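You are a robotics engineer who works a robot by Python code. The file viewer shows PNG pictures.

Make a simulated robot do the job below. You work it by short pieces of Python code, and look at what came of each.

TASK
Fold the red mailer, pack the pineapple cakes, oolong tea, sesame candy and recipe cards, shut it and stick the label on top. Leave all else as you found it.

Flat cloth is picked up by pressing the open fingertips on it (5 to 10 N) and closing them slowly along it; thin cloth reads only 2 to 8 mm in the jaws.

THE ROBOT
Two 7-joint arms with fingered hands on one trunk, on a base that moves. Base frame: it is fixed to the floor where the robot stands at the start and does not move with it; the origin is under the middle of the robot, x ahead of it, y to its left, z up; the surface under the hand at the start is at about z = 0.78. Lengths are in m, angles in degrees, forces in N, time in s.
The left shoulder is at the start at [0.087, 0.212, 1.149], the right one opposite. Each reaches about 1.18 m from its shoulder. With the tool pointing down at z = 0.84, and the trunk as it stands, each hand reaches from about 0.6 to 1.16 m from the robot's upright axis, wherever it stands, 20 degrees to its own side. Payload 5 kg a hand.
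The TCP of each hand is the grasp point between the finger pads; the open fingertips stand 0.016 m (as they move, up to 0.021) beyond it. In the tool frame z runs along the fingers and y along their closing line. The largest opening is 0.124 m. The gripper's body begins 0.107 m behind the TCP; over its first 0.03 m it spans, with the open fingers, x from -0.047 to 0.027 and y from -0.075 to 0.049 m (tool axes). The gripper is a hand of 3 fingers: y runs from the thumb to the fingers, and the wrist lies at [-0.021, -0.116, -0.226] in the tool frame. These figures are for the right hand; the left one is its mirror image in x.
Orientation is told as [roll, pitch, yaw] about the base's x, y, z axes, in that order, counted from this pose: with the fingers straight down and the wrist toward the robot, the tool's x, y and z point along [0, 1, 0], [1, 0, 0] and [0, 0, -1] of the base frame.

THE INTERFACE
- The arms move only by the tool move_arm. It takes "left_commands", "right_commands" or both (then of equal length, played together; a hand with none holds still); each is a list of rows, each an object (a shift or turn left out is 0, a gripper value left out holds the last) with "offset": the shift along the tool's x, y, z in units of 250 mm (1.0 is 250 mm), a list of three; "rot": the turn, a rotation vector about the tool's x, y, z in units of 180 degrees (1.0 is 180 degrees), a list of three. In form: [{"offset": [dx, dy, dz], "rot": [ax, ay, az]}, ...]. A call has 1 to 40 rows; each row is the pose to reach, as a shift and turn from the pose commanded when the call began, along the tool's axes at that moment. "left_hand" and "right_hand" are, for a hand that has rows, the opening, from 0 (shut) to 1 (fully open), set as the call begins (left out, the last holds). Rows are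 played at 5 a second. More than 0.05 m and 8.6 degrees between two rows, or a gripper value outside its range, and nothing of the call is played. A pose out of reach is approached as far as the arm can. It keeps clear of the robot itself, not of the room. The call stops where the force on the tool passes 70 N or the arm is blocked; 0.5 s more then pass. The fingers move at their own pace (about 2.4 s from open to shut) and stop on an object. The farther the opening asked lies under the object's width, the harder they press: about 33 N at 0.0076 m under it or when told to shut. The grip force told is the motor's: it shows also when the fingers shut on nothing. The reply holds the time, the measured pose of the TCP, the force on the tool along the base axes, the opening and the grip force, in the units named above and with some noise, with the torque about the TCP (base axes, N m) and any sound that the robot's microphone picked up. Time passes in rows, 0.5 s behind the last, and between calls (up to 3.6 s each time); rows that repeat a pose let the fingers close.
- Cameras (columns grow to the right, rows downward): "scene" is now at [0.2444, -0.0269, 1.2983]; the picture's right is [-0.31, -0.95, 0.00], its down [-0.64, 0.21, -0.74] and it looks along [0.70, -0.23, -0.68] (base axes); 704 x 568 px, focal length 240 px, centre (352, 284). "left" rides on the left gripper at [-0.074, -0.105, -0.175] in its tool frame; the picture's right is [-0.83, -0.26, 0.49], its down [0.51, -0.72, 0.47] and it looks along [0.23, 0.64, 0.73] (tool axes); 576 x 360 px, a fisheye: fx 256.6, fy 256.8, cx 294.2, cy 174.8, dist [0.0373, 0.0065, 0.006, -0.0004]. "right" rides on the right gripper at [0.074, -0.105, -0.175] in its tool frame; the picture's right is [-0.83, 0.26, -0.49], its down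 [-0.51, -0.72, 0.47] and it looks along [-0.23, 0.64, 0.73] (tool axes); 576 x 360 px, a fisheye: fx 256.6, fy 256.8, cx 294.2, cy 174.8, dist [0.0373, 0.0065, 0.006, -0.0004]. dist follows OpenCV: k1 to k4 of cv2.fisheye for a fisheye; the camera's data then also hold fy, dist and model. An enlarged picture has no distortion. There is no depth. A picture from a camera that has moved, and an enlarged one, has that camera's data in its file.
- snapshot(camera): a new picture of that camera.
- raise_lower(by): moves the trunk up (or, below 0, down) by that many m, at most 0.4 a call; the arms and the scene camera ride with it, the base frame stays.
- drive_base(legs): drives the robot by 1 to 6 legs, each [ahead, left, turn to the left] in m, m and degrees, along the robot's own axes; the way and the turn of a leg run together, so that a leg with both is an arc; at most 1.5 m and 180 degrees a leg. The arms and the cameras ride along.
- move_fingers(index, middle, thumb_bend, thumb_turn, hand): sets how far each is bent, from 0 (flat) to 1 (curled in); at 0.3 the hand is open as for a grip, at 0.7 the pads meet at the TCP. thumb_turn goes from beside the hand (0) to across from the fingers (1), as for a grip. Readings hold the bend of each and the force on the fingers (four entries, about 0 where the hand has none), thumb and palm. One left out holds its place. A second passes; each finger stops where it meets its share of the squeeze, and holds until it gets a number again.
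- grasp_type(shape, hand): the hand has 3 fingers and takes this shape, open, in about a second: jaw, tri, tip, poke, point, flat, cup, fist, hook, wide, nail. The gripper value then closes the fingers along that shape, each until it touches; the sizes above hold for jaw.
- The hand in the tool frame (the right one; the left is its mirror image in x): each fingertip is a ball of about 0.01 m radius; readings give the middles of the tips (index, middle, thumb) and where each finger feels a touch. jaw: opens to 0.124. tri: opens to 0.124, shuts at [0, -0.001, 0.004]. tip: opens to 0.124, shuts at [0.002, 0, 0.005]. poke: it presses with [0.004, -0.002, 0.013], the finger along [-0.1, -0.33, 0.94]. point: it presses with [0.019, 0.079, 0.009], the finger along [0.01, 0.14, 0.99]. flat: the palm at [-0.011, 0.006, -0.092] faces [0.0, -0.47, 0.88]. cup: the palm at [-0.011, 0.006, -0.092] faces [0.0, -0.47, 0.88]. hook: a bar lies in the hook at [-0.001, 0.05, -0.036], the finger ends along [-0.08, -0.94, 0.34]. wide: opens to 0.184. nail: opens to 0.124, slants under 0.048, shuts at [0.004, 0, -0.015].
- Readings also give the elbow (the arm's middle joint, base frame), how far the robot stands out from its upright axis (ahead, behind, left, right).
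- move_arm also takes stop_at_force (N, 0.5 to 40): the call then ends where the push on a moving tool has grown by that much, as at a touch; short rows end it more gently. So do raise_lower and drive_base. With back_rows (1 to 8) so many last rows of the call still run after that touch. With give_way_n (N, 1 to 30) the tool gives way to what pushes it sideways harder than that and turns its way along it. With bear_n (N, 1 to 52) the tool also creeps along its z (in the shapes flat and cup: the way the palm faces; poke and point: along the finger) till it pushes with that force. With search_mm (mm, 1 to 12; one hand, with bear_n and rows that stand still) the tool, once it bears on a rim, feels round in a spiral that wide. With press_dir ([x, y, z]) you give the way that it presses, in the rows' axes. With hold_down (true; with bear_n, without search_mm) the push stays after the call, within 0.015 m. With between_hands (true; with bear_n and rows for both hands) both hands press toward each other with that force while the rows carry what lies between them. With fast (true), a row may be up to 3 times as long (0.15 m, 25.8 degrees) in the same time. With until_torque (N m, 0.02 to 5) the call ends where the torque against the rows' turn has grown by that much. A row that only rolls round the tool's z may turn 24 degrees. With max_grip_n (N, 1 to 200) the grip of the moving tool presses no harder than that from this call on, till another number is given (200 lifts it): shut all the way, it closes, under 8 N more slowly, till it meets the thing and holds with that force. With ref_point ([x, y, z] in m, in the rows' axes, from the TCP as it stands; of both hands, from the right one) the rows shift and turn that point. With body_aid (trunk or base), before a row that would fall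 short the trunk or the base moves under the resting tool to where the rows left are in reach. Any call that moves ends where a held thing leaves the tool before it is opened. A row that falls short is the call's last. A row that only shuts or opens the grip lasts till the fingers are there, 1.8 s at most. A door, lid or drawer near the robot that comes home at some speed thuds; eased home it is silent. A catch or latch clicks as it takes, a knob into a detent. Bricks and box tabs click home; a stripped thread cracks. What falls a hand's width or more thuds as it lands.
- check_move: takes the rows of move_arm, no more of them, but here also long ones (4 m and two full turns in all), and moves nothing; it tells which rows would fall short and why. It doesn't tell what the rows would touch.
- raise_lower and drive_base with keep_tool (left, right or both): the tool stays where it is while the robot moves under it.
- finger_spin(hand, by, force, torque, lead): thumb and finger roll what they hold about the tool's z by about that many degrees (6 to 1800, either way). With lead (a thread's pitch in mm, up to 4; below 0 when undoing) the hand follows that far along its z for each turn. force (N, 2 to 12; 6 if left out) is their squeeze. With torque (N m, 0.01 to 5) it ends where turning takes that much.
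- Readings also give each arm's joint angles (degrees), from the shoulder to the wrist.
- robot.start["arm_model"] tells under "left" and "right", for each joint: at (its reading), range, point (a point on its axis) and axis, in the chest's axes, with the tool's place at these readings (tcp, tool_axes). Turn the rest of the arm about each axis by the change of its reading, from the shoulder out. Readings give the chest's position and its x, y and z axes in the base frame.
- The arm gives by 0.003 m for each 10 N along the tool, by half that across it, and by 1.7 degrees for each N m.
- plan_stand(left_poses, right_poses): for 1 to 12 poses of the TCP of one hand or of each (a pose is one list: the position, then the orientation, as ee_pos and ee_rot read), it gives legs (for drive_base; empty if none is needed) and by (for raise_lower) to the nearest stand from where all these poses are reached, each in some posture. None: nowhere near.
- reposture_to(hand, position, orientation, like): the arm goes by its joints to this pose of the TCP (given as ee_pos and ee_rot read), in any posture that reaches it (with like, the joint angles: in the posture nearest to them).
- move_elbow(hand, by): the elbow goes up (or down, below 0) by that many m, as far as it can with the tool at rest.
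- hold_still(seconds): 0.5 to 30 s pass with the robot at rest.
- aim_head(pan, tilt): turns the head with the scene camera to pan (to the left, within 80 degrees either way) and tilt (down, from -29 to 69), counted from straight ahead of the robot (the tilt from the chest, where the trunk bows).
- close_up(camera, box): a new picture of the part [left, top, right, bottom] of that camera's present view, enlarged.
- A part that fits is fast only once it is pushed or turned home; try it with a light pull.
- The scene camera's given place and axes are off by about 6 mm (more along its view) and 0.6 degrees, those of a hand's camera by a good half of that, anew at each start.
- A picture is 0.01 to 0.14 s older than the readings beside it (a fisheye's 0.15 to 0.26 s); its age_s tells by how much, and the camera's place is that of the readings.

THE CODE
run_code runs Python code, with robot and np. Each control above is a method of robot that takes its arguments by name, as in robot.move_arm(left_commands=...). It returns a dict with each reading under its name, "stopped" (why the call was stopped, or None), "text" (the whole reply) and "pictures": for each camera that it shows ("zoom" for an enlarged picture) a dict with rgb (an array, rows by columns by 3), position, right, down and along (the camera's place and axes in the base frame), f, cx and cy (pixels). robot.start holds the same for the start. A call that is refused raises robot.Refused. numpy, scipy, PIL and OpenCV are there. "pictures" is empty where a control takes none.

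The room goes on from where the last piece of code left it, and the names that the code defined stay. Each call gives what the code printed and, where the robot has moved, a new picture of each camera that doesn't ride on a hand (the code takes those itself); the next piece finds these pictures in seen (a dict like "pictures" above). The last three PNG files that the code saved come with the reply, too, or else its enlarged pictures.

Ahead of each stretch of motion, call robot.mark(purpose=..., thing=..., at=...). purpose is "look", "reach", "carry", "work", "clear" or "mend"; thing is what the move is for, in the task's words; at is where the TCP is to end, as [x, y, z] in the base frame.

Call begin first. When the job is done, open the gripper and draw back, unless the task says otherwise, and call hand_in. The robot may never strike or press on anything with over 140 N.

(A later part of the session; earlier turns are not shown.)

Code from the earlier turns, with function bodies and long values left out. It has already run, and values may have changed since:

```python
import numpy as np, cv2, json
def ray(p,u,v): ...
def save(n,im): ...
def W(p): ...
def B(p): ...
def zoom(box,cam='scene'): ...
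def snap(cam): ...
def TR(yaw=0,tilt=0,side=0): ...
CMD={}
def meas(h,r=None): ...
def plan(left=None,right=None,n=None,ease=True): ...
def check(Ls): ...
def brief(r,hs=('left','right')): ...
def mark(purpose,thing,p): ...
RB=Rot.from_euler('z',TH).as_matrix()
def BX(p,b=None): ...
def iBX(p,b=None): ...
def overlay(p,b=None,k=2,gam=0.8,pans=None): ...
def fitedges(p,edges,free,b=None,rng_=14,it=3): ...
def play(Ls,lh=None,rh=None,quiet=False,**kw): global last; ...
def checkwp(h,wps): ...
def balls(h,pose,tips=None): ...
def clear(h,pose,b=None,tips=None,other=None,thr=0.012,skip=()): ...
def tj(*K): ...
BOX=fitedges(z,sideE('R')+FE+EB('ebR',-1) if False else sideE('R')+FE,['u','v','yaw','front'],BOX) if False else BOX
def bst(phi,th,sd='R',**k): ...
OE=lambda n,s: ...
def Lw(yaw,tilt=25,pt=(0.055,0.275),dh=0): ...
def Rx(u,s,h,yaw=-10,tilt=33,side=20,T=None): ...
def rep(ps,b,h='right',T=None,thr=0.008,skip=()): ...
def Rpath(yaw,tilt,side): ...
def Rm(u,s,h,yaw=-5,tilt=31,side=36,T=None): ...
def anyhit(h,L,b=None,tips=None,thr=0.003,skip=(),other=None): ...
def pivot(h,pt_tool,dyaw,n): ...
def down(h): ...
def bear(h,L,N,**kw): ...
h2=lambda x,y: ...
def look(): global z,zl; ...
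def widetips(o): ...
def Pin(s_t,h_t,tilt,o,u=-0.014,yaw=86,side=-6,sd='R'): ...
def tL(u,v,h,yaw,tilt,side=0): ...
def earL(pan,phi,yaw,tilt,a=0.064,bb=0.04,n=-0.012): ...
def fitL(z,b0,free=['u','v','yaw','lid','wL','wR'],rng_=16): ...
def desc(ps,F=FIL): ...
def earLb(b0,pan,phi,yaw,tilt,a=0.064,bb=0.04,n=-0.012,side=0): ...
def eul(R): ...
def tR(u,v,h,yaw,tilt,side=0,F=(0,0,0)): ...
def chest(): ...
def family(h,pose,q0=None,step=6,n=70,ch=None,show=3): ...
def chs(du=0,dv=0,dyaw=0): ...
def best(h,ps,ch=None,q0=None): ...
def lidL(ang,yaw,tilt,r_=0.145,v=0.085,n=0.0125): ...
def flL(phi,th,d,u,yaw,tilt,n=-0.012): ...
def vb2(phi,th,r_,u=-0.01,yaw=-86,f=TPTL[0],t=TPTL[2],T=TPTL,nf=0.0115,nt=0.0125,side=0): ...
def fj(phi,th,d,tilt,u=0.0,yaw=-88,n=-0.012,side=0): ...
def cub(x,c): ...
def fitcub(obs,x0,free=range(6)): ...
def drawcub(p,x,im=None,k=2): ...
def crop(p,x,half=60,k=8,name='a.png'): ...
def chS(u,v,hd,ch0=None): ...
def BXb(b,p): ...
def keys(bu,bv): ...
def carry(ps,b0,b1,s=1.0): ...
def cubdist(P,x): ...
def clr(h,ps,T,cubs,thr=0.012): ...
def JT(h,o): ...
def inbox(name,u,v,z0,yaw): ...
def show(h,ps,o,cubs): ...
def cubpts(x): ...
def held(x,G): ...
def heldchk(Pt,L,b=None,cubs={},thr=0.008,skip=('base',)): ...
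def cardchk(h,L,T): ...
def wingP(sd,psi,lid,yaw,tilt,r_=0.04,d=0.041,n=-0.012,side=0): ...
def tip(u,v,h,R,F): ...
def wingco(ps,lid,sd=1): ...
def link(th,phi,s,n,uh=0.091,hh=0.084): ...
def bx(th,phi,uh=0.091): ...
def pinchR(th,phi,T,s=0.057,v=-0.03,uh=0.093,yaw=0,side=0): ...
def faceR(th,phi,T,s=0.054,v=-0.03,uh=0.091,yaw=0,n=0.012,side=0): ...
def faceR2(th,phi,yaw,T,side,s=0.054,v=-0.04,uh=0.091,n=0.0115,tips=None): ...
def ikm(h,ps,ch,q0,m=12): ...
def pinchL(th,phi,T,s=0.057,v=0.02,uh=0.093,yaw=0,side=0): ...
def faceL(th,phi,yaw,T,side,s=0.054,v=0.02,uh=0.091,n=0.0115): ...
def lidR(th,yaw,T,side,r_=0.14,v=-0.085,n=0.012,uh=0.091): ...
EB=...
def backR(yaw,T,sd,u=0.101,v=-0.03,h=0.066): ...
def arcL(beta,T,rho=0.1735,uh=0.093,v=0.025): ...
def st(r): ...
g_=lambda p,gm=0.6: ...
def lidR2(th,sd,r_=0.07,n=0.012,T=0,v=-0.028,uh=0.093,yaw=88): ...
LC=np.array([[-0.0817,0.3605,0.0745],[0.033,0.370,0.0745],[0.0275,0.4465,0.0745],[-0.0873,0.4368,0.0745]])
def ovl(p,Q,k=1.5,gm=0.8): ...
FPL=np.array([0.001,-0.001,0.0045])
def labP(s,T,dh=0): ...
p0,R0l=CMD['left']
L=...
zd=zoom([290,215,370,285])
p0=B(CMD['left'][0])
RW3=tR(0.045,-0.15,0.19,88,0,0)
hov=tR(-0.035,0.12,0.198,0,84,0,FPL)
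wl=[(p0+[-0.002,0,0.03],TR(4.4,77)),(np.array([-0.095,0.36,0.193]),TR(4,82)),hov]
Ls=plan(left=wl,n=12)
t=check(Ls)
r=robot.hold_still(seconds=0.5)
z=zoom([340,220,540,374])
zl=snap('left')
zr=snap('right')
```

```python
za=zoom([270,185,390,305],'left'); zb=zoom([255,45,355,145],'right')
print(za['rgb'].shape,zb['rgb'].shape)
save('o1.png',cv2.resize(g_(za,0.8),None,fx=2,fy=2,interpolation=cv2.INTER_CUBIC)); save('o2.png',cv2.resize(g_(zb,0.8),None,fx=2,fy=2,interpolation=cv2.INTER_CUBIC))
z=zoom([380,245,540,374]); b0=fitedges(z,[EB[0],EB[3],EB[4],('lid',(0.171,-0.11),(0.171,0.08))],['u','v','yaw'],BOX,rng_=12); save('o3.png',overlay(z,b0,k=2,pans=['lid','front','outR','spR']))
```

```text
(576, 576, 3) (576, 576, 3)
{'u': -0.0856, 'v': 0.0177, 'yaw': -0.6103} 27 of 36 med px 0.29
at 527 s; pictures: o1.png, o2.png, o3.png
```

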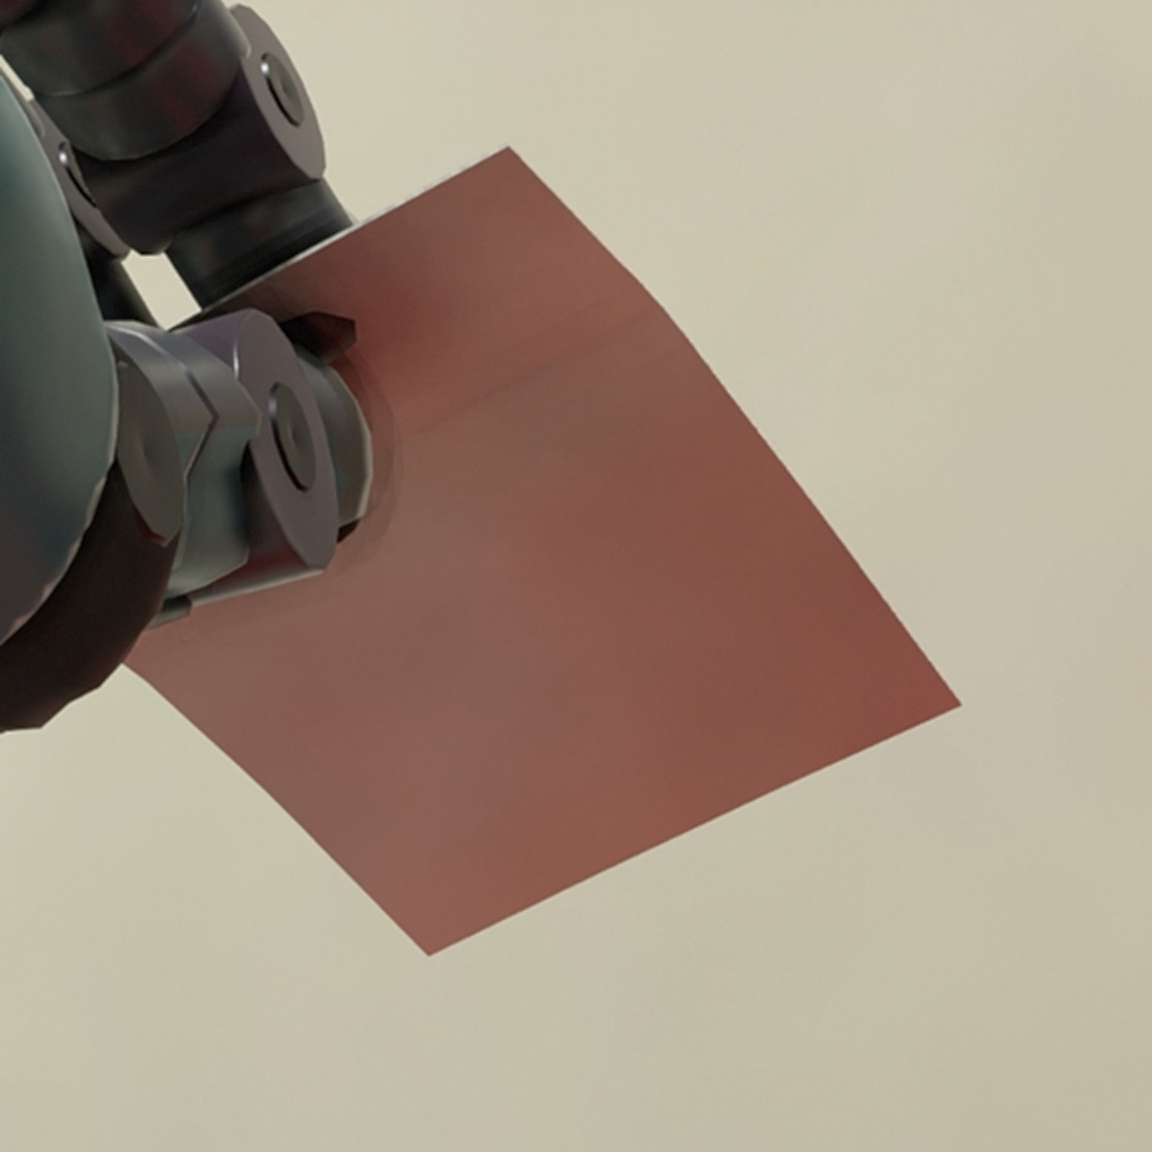

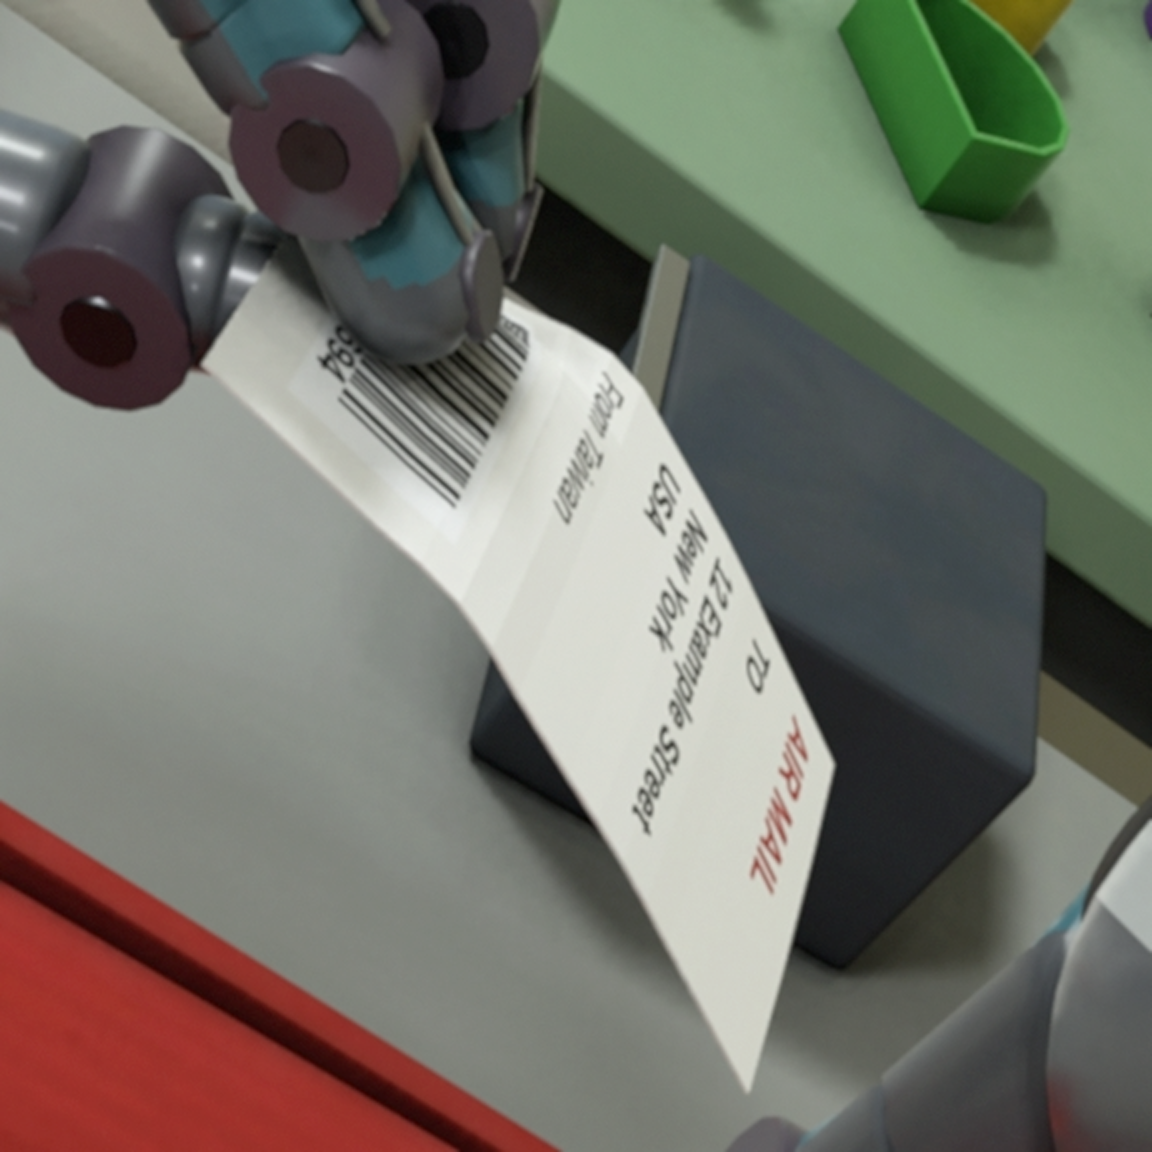

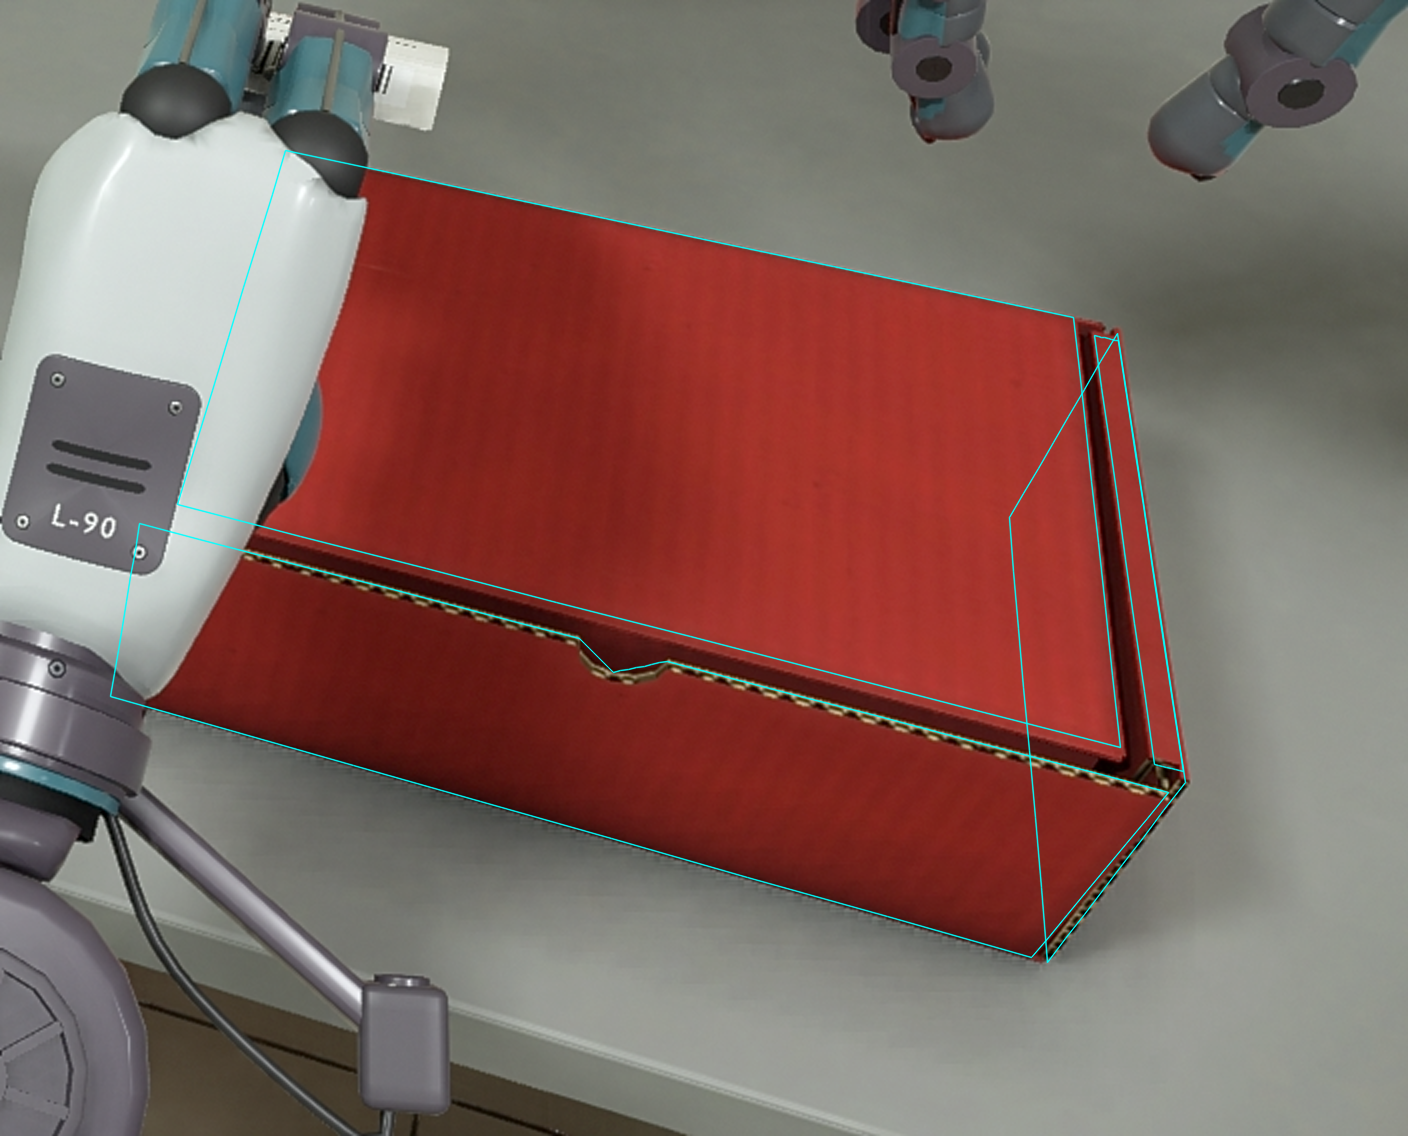

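```python
BOX.update(u=b0['u'],v=b0['v'],yaw=b0['yaw']); YB=BOX['yaw']
def tri2(items):
    A=np.zeros((3,3)); b_=np.zeros(3)
    for p,px in items:
        d=ray(p,*px); d=d/np.linalg.norm(d); M=np.eye(3)-np.outer(d,d); A+=M; b_+=M@np.array(p['position'])
    X=np.linalg.solve(A,b_); return B(X),[round(float(np.linalg.norm(np.cross(X-p['position'],ray(p,*px)/np.linalg.norm(ray(p,*px)))))*1000,1) for p,px in items]
pts={'NR':((509,147),(204,367)),'J1R':((650,295),(455,595)),'FR':((961,705),(748,1093)),'FL':((429,955),(835,765))}
pl,Rl=meas('left'); LP_={}
for k,(a,b_) in pts.items():
    X,e=tri2([(za,h2(*a)),(zb,h2(*b_))]); LP_[k]=iBX(X); print(k,np.round(iBX(X),4),e,'tool',np.round(Rl.T@(W(X)-pl),4))
print('pinch',iBX(B(pl+Rl@FPL)),eul(Rl),np.linalg.norm(LP_['FR']-LP_['FL']),np.linalg.norm(LP_['FR']-LP_['J1R']),np.linalg.norm(LP_['NR']-LP_['J1R']))
X,e=tri2([(za,h2(509,147)),(zb,h2(204,367)),(z,h2(433,130))]); print(iBX(X),e)
```

```text
NR [-0.0501  0.0789  0.2009] [0.4, 0.4] tool [-0.04   -0.     -0.0086]
J1R [-0.0143  0.0787  0.1953] [0.6, 0.6] tool [-0.0401 -0.0021  0.0276]
FR [0.0533 0.078  0.1582] [0.2, 0.2] tool [-0.0408 -0.0325  0.0985]
FL [0.0542 0.1539 0.1577] [0.1, 0.1] tool [ 0.0351 -0.0329  0.0994]
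pinch [-0.03717535  0.11983003  0.19866599] [-0.9 84.4  0. ] 0.07594722781961577 0.07715621348323093 0.03624152787840221
[-0.04977649  0.07878229  0.20127706] [0.4, 0.7, 0.5]
at 527 s; pictures: none, as the robot has not moved
```

```python
VL=-0.0157
def labB(u,h,T,v=VL): return tR(u,v,h,0.6,T,0,FPL)
for a in ((-0.0285,0.140,81),(-0.029,0.132,78),(-0.033,0.121,67),(-0.0345,0.113,58),(-0.0345,0.110,55),(-0.0345,0.108,50),(-0.06,0.116,55),(-0.09,0.125,55)):
    print(a,clear('left',labB(*a),BOX,None,other=balls('right',tR(0.038,-0.0195,0.10,90,0,0)),thr=0.015))
wl=[labB(-0.031,0.160,83,0.03),labB(-0.0285,0.141,81),labB(-0.029,0.132,78),labB(-0.033,0.122,67),labB(-0.0345,0.113,57)]
Ls=plan(left=wl,n=14); print(check(Ls).split('\n')[0]); print(checkwp('right',[tR(0.038,-0.0195,0.12,90,0,0),tR(0.038,-0.0195,0.10,90,0,0)]))
```

```text
(-0.0285, 0.14, 81) 
(-0.029, 0.132, 78) thumb-front 13
(-0.033, 0.121, 67) thumb-front 15
(-0.0345, 0.113, 58) thumb-lid 13, thumbtip-lid 14
(-0.0345, 0.11, 55) thumb-lid 11, thumbtip-lid 11
(-0.0345, 0.108, 50) thumbtip-lid 10, thumb-lid 11
(-0.06, 0.116, 55) 
(-0.09, 0.125, 55) 
every row is in reach
every row is in reach
at 527 s; pictures: scene
```

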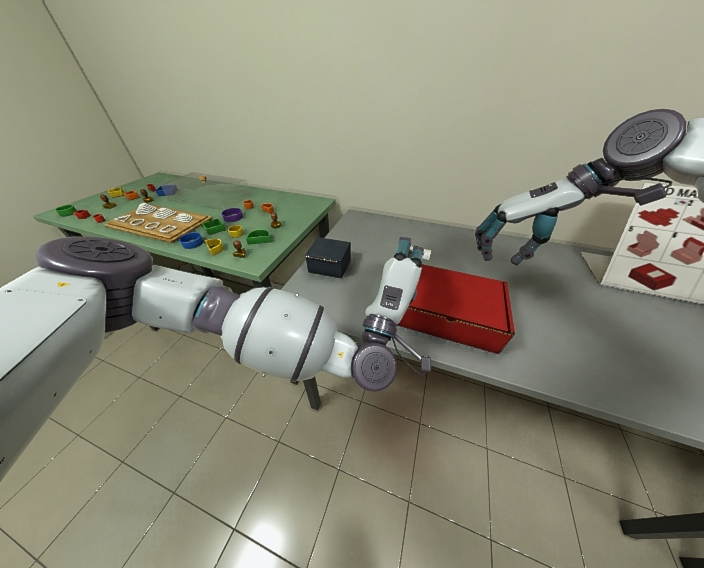

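```python
Ls=plan(left=[labB(-0.031,0.162,83,0.03),labB(-0.0285,0.140,82)],n=7)
mark('carry','label',labB(-0.035,0.106,58)[0])
r=play(Ls); r=robot.hold_still(seconds=0.5); last=r
pl,Rl=meas('left'); print('pinch',iBX(B(pl+Rl@FPL)),eul(Rl),'cmd',desc((B(CMD['left'][0]),CMD['left'][1]),FPL))
za=zoom([270,185,390,305],'left'); zr=snap('right')
TG=np.array([BX([0.002+a,-0.0195+b_,0.085]) for a,b_ in ((-0.0575,-0.038),(0.0575,-0.038),(0.0575,0.038),(-0.0575,0.038))])
save('o1.png',ovl(za,TG,k=2)); save('o2.png',ovl(zr,TG,k=2))
```

```text
t 528.4 stopped: None
left tcp [-0.1197  0.0008  0.1424] err [-0.0011 -0.0005  0.0008] F [ 0.3  0.5 -0.4] gap 0.0 grip 9.2 ff [3.9, 2.6, 0.0, 0.1, 7.3, 0.0] q [100, 10, -108, 108, -59, -92, 103]
    tips [[-0.1137, -0.0072, 0.1504], [-0.1142, 0.0166, 0.148], [-0.1175, 0.0013, 0.1339]] elbow [-0.43  0.44  0.17]
  > left_touch: [[-0.0085, 0.0, 0.0042], [0.0131, -0.0006, 0.003], [0.0002, -0.0003, 0.0033]]
  > left joints allow a turn about the tool's z of: [170.0, -140.0]
pinch [-0.02970963 -0.01630078  0.14041628] [-1.1 82.4  0.1] cmd [-0.029 -0.016  0.14 ]
at 529 s; pictures: scene, o1.png, o2.png
```

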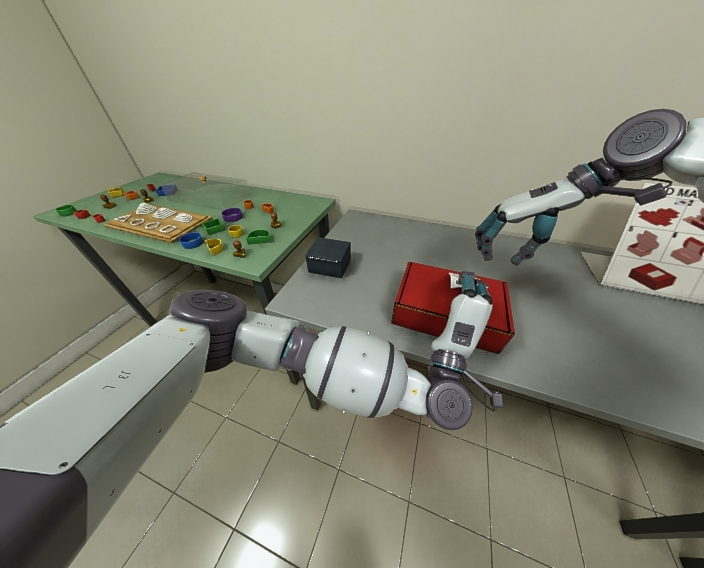

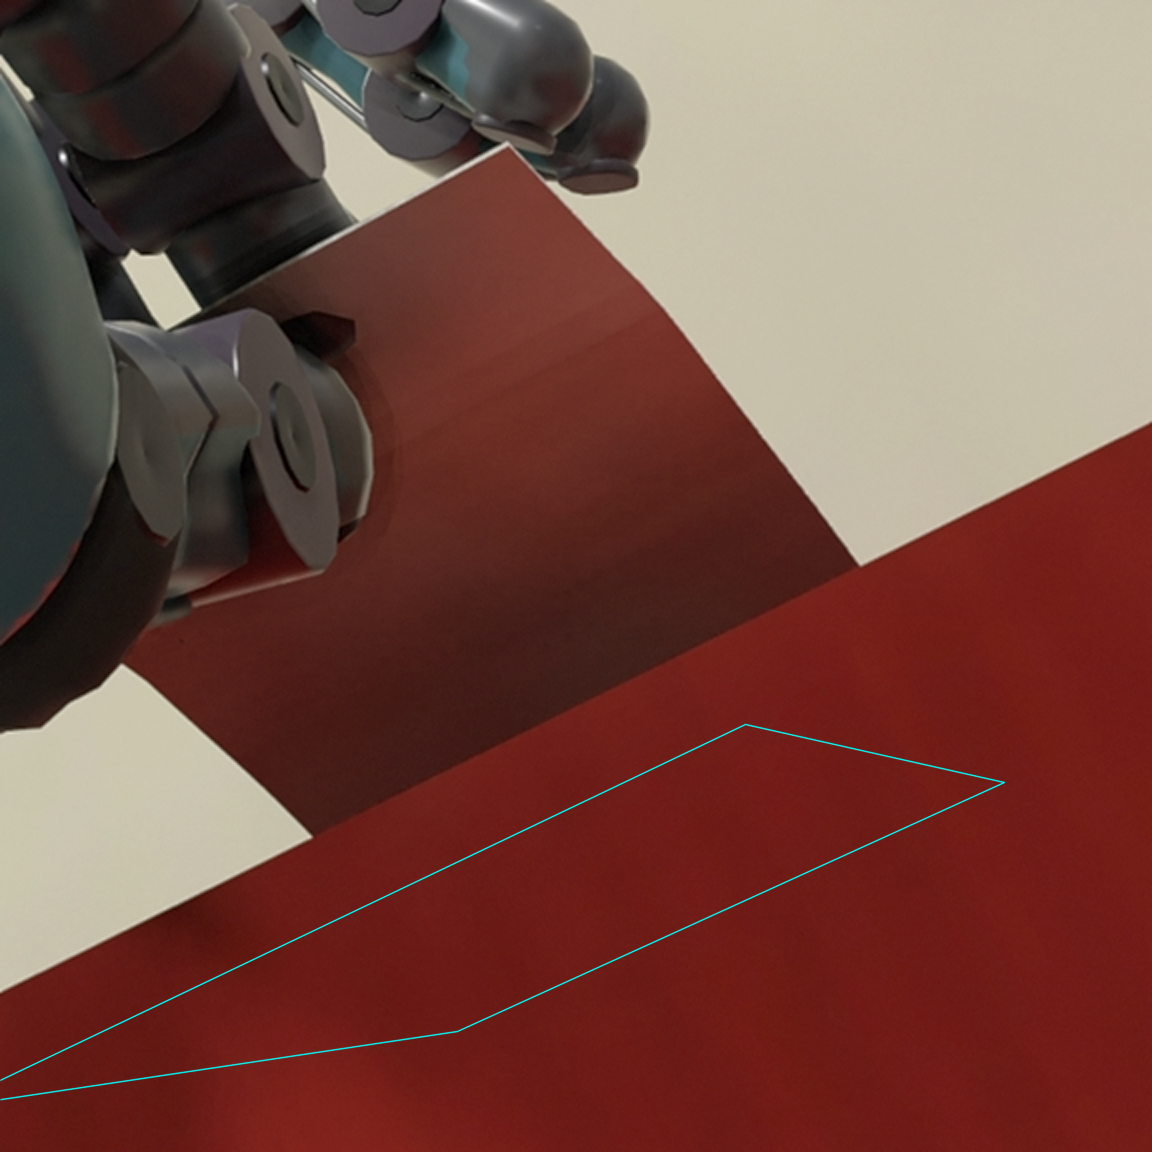

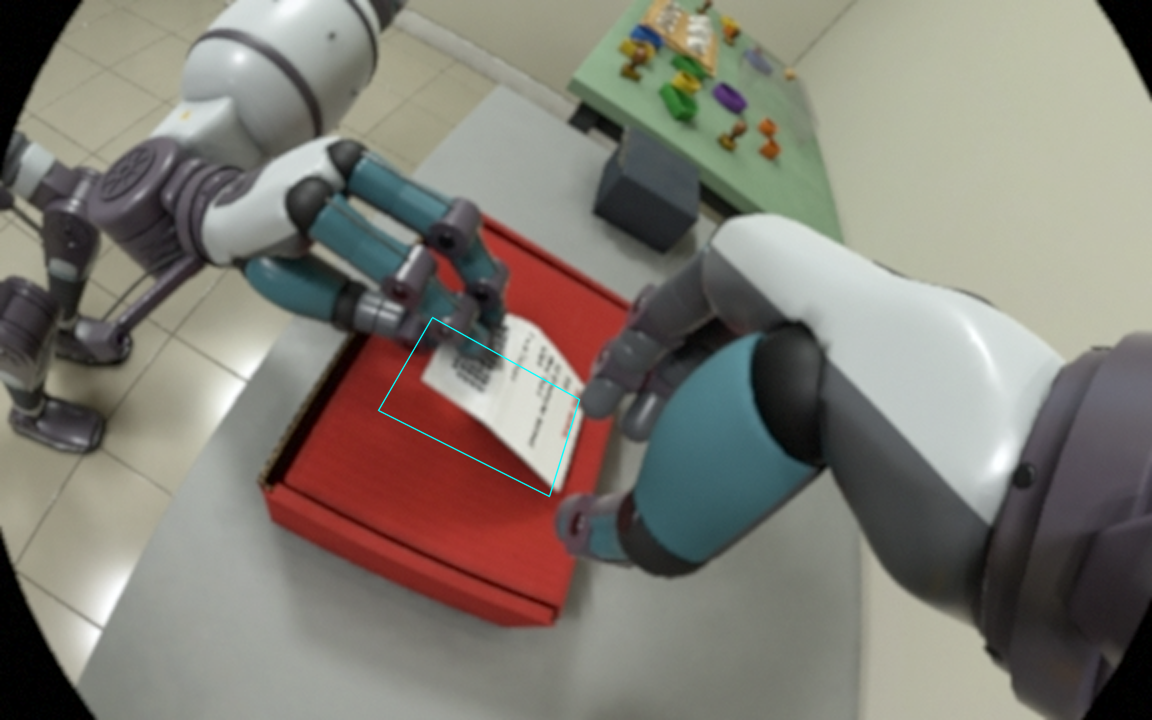

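```python
wl=[labB(-0.0275,0.131,78),labB(-0.0315,0.119,68),labB(-0.034,0.1075,58)]
pR1=tR(0.037,-0.0195,0.122,90,0,0)
Ls=plan(left=wl,right=[tR(0.04,-0.04,0.165,89,0,0),pR1],n=8)
for i in range(len(Ls['left'])):
    c=clear('left',(B(Ls['left'][i][0]),Ls['left'][i][1]),BOX,None,other=balls('right',(B(Ls['right'][i][0]),Ls['right'][i][1])),thr=0.012)
    if c: print(i,c)
t=check(Ls); assert t.startswith('every'),t
mark('carry','label',wl[-1][0])
r=play(Ls)
pl,Rl=meas('left'); print('pinch',iBX(B(pl+Rl@FPL)),eul(Rl))
z=zoom([410,245,520,334]); zr=snap('right')
save('o1.png',ovl(z,TG,k=1.5)); save('o2.png',ovl(zr,TG,k=2))
```

```text
1 thumb-front 12
2 thumb-front 11
3 thumb-front 11
4 thumb-front 11
5 thumb-front 11, thumb-lid 11, thumbtip-lid 12
6 thumb-front 12, thumb-lid 8, thumbtip-lid 9
7 thumb-front 12, thumb-lid 7, thumbtip-lid 8
t 531.4 stopped: None
left tcp [-0.1234  0.0006  0.1117] err [-0.0003 -0.0008  0.001 ] F [0.3 1.1 0.2] gap 0.0 grip 8.8 ff [3.9, 2.7, 0.0, 0.0, 6.9, 0.0] q [100, 12, -101, 116, -33, -88, 94]
    tips [[-0.1147, -0.0074, 0.1166], [-0.116, 0.0164, 0.1146], [-0.1257, -0.0001, 0.1023]] elbow [-0.43  0.46  0.17]
right tcp [-0.0486 -0.001   0.1213] err [ 0.0002  0.0012 -0.0007] F [ 0.8  0.9 -0.1] gap 0.0383 grip 0.1 ff [0.0, 0.0, 0.1, 0.1, 0.0, 0.0] q [-34, 118, 58, 101, 125, -48, -48]
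    tips [[-0.0558, 0.0268, 0.1165], [-0.0319, 0.0283, 0.1164], [-0.0493, -0.0305, 0.1183]] elbow [-0.3  -0.45  0.44]
  > left_touch: [[-0.009, 0.0001, 0.0041], [0.0112, 0.0, 0.0045], [-0.0003, -0.0003, 0.0031]]
  > left joints allow a turn about the tool's z of: [140.0, -120.0]
  > right joints allow a turn about the tool's z of: [190.0, -150.0]
pinch [-0.03425561 -0.01648772  0.1085068 ] [ 0.3 58.7 -0.1]
at 531 s; pictures: scene, o1.png, o2.png
```

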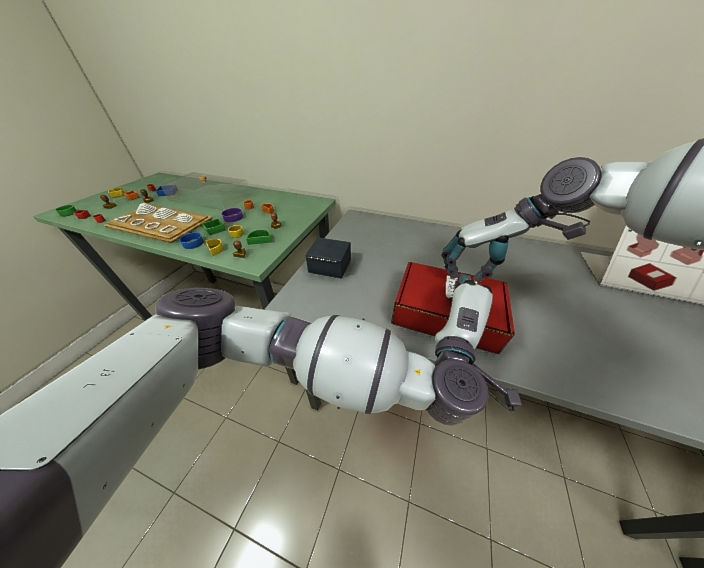

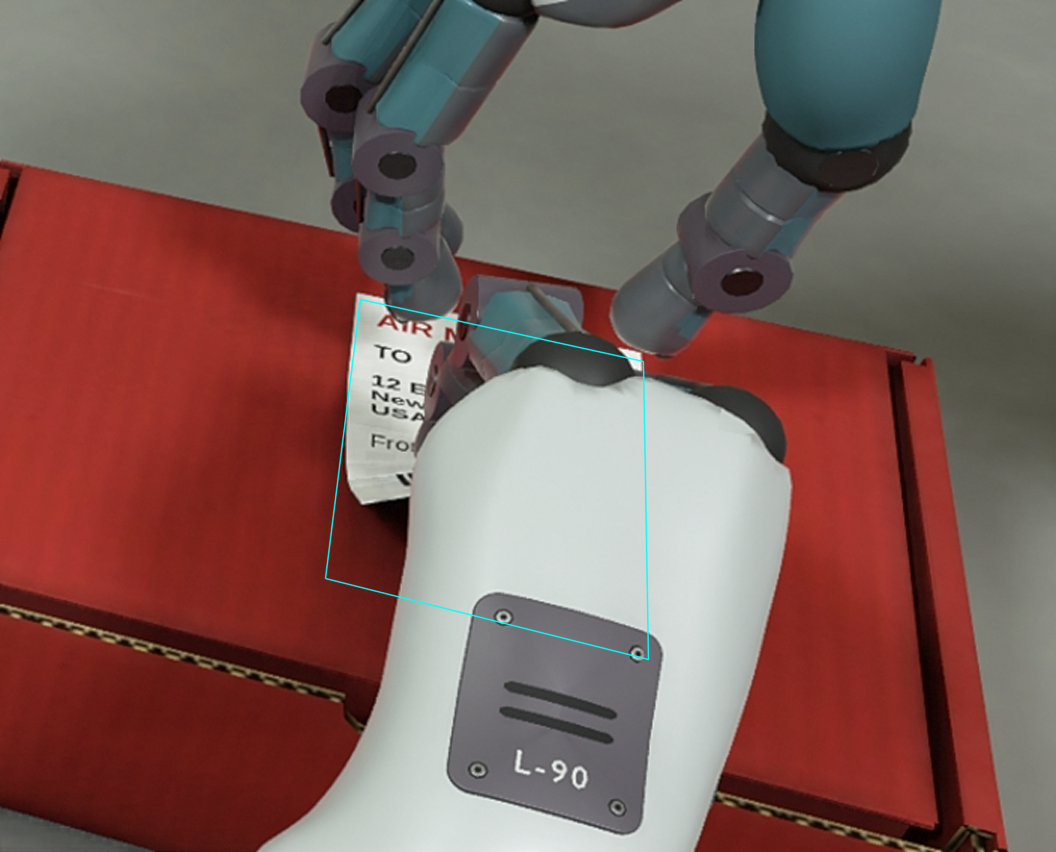

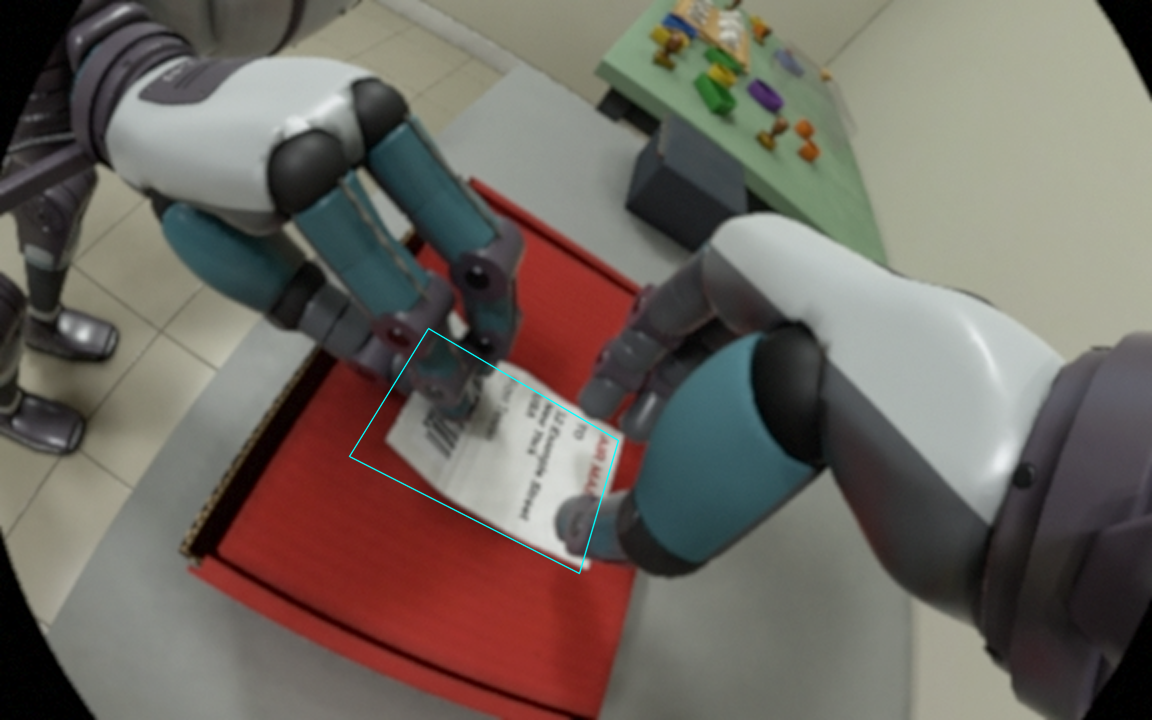

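```python
pR2=tR(0.038,-0.0195,0.1035,90,-1,0)
mark('work','label (press it on)',pR2[0])
r=play(plan(right=[pR2],n=3,ease=False),quiet=True)
r=bear('right',[CMD['right']]*4,10)
brief(r,['left'])
z=zoom([410,245,520,334]); zr=snap('right')
save('o1.png',ovl(z,TG,k=1.5)); save('o2.png',ovl(zr,TG,k=2))
```

```text
t 533.7 stopped: None
right tcp [-0.0469 -0.0023  0.1017] err [ 0.001  -0.0001 -0.0018] F [ 0.5 -0.4  8.7] gap 0.037 grip 0.0 ff [4.9, 4.4, 0.0, 0.1, 0.0, 0.0] q [-38, 118, 60, 100, 123, -47, -48]
    tips [[-0.0548, 0.0246, 0.0963], [-0.03, 0.0263, 0.0971], [-0.0476, -0.0318, 0.099]] elbow [-0.3  -0.44  0.43]
  > left_mean force: [1.44, 0.73, -0.23]
  > left_touch: [[-0.0095, -0.0001, 0.0036], [0.0115, 0.0009, 0.0049], [-0.0002, -0.0005, 0.0031]]
  > right_mean force: [-0.24, -0.12, 7.14]
  > right_still pressing with: 10
  > right_touch: [[0.0126, 0.0285, 0.0158], [-0.0188, 0.0246, 0.0165], -]
  > right joints allow a turn about the tool's z of: [190.0, -150.0]
t 533.7 stopped: None
left tcp [-0.1235  0.0006  0.1118] err [-0.0004 -0.0008  0.0011] F [ 1.7  1.1 -0.5] gap 0.0 grip 9.2 ff [3.9, 2.9, 0.1, 0.1, 6.3, 0.0] q [100, 11, -101, 116, -33, -88, 94]
    tips [[-0.1148, -0.0073, 0.1167], [-0.1161, 0.0164, 0.1147], [-0.1257, -0.0001, 0.1024]] elbow [-0.43  0.46  0.18]
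  > left_mean force: [1.44, 0.73, -0.23]
  > left_touch: [[-0.0095, -0.0001, 0.0036], [0.0115, 0.0009, 0.0049], [-0.0002, -0.0005, 0.0031]]
  > right_mean force: [-0.24, -0.12, 7.14]
  > right_still pressing with: 10
  > right_touch: [[0.0126, 0.0285, 0.0158], [-0.0188, 0.0246, 0.0165], -]
  > right joints allow a turn about the tool's z of: [190.0, -150.0]
at 534 s; pictures: scene, o1.png, o2.png
```

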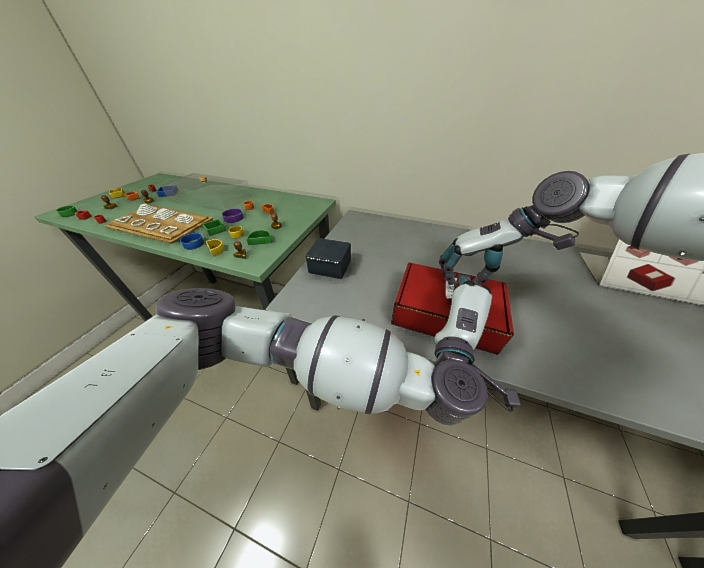

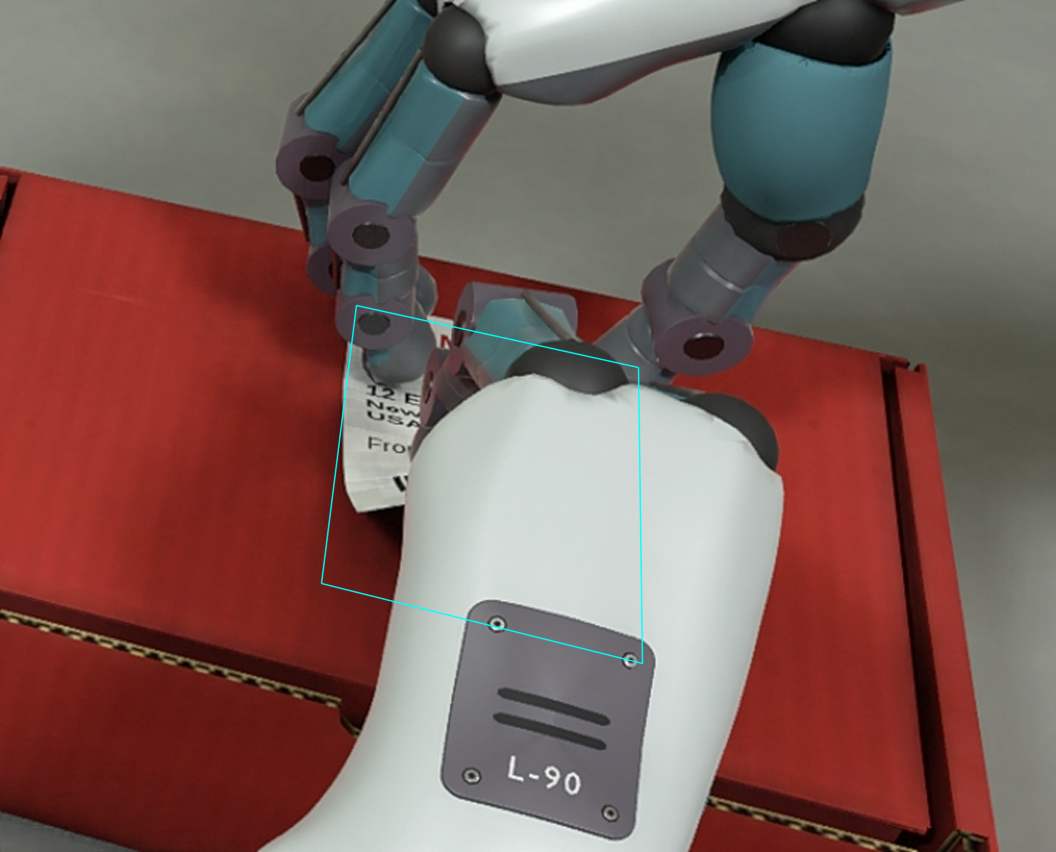

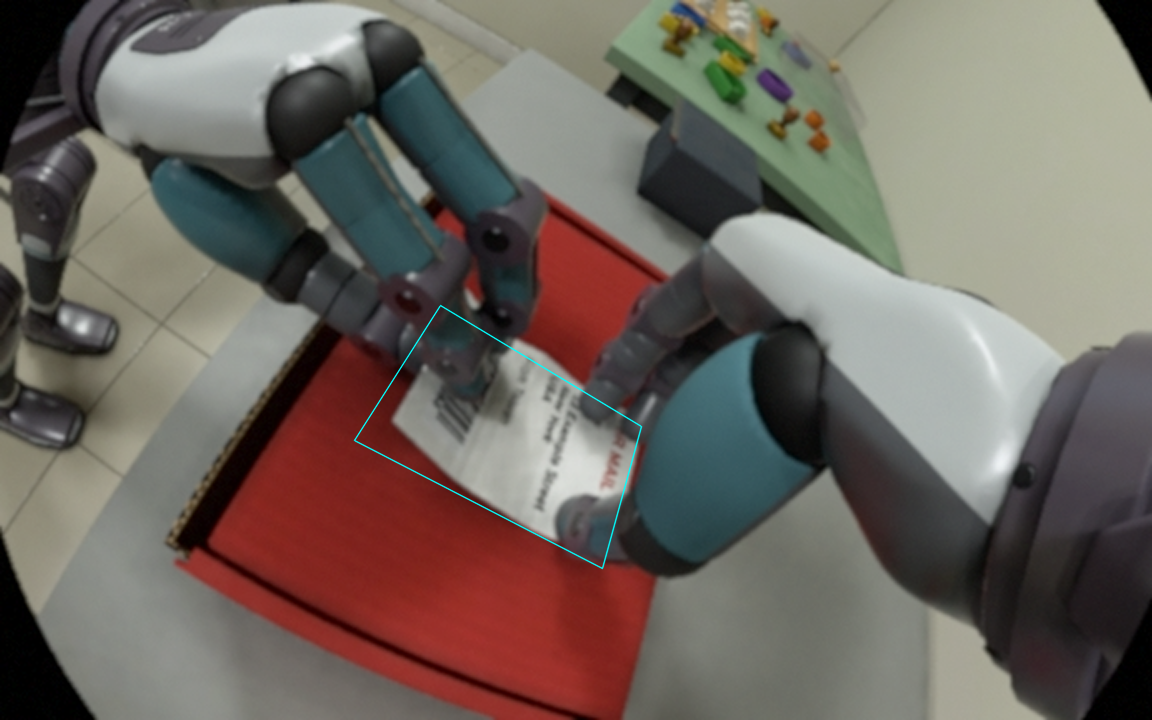

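```python
wl=[labB(-0.0345,0.1105,58),labB(-0.038,0.1125,58),labB(-0.048,0.1135,58),labB(-0.063,0.115,58),labB(-0.082,0.119,58),labB(-0.102,0.128,58,-0.008),labB(-0.118,0.14,57,0.005)]
for w in wl: print(clear('left',w,BOX,JT('left',0.14),thr=0.012))
Ls={'left':[(W(p),R) for p,R in [wl[0]]+wl]}
mark('clear','label',wl[-1][0])
r=play(Ls,lh=0.14)
z=zoom([410,245,520,334]); zr=snap('right')
save('o1.png',ovl(z,TG,k=1.5)); save('o2.png',ovl(zr,TG,k=2))
```

```text
thumb-front 6, thumb-lid 1, thumbtip-lid 2, thumb-tuck 5, thumbtip-tuck 7
thumb-front 7, thumb-lid 3, thumbtip-lid 4, thumb-tuck 6, thumbtip-tuck 7
thumb-front 5, thumbtip-front 7, thumb-lid 4, thumbtip-lid 5, thumb-tuck 5, thumbtip-tuck 6
thumb-front 3, thumbtip-front 4, thumbtip-lid 7, thumb-lid 12, thumbtip-tuck 8
thumbtip-front 8


t 535.8 stopped: None
left tcp [-0.2086  0.0223  0.1448] err [-0.0019 -0.0007  0.0015] F [ 0.3  0.  -0.2] gap 0.0177 grip 0.1 ff [0.0, 0.0, 0.0, 0.0, 0.1, 0.0] q [100, 15, -101, 130, -32, -96, 88]
    tips [[-0.1947, 0.013, 0.1575], [-0.195, 0.0384, 0.1573], [-0.2154, 0.022, 0.1267]] elbow [-0.44  0.49  0.18]
  > right_still pressing with: 10
  > right_touch: [[0.0144, 0.0301, 0.0161], [-0.0144, 0.025, 0.0151], -]
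  > left joints allow a turn about the tool's z of: [130.0, -110.0]
at 536 s; pictures: scene, o1.png, o2.png
```

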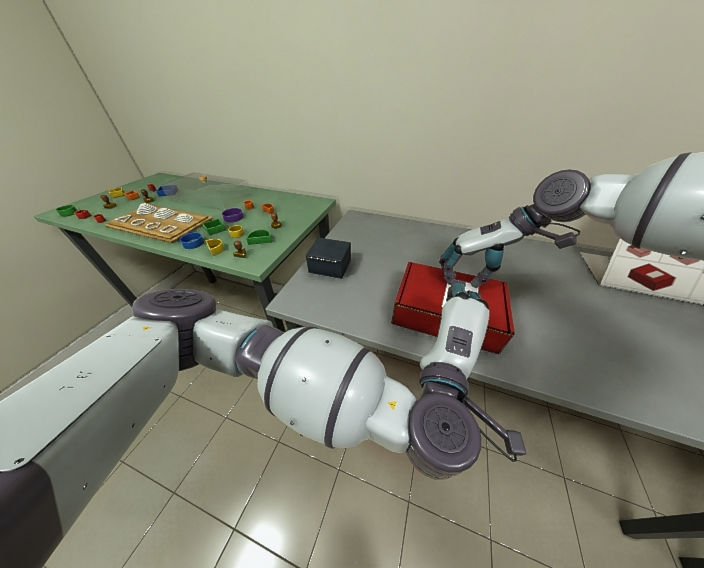

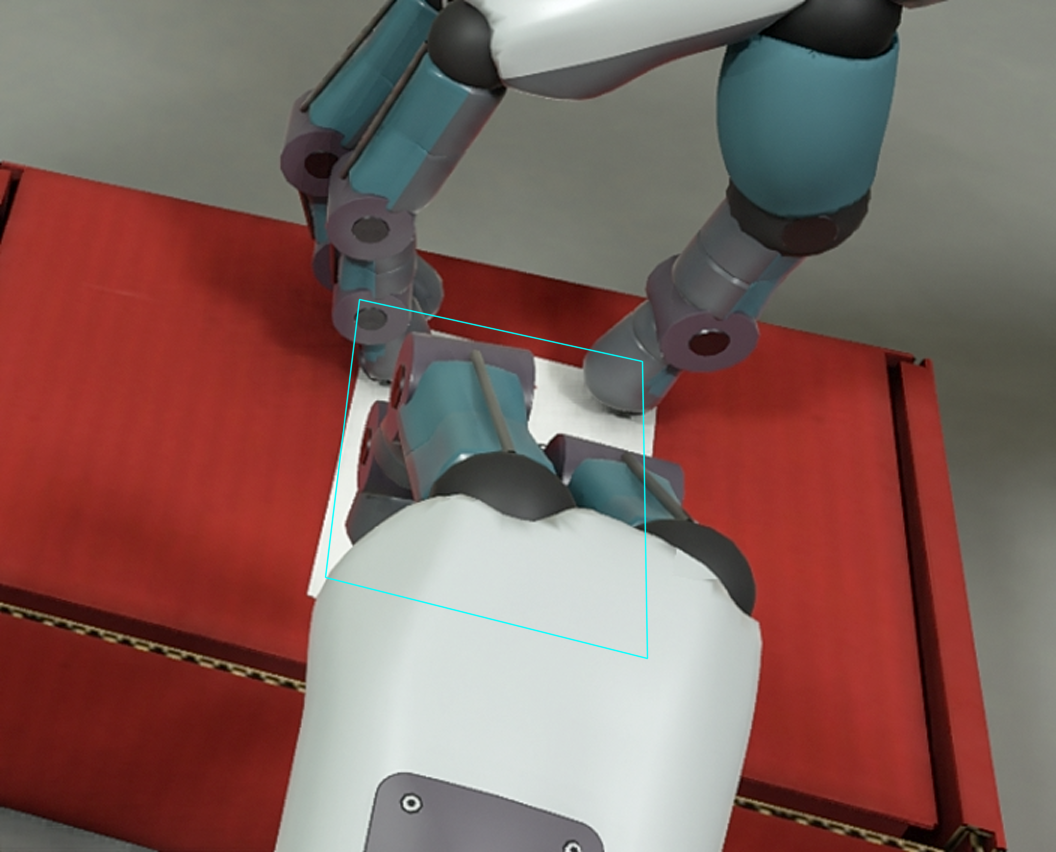

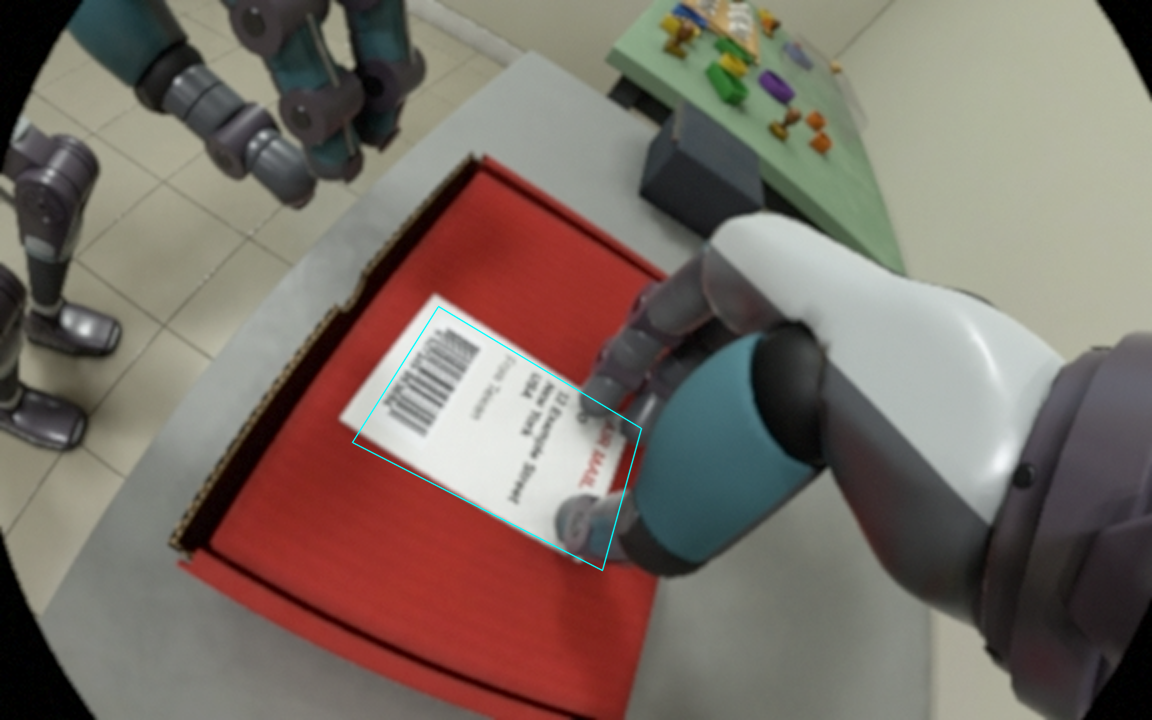

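```python
zb=zoom([160,130,330,300],'right'); save('o1.png',ovl(zb,TG,k=2))
def onplane(p,px,h=0.0845):
    d=ray(p,*px); c=np.array(p['position']); return iBX(B(c+d*(W([0,0,h])[2]-c[2])/d[2]))
print(np.round(onplane(zr,h2(436,294)),4),np.round(onplane(zr,h2(339,417)),4),np.round(onplane(zr,h2(580,561)),4))
print(np.round(onplane(z,(308/1.5,595/1.5)),4))
brief(last,['right'])
```

```text
[-0.0596  0.0241  0.0845] [-0.0651 -0.0514  0.0845] [ 0.0487 -0.0576  0.0845]
[-0.0626  0.0217  0.0845]
t 535.8 stopped: None
right tcp [-0.0484 -0.0003  0.1004] err [-0.0016  0.0019  0.0017] F [-3.3  0.5 10.1] gap 0.0386 grip 0.0 ff [6.2, 3.6, 0.1, 0.0, 0.1, 0.1] q [-38, 118, 60, 100, 124, -48, -48]
    tips [[-0.0576, 0.0285, 0.0948], [-0.032, 0.0269, 0.0966], [-0.0491, -0.0299, 0.0977]] elbow [-0.3  -0.45  0.43]
  > right_still pressing with: 10
  > right_touch: [[0.0144, 0.0301, 0.0161], [-0.0144, 0.025, 0.0151], -]
  > left joints allow a turn about the tool's z of: [130.0, -110.0]
at 536 s; pictures: o1.png
```

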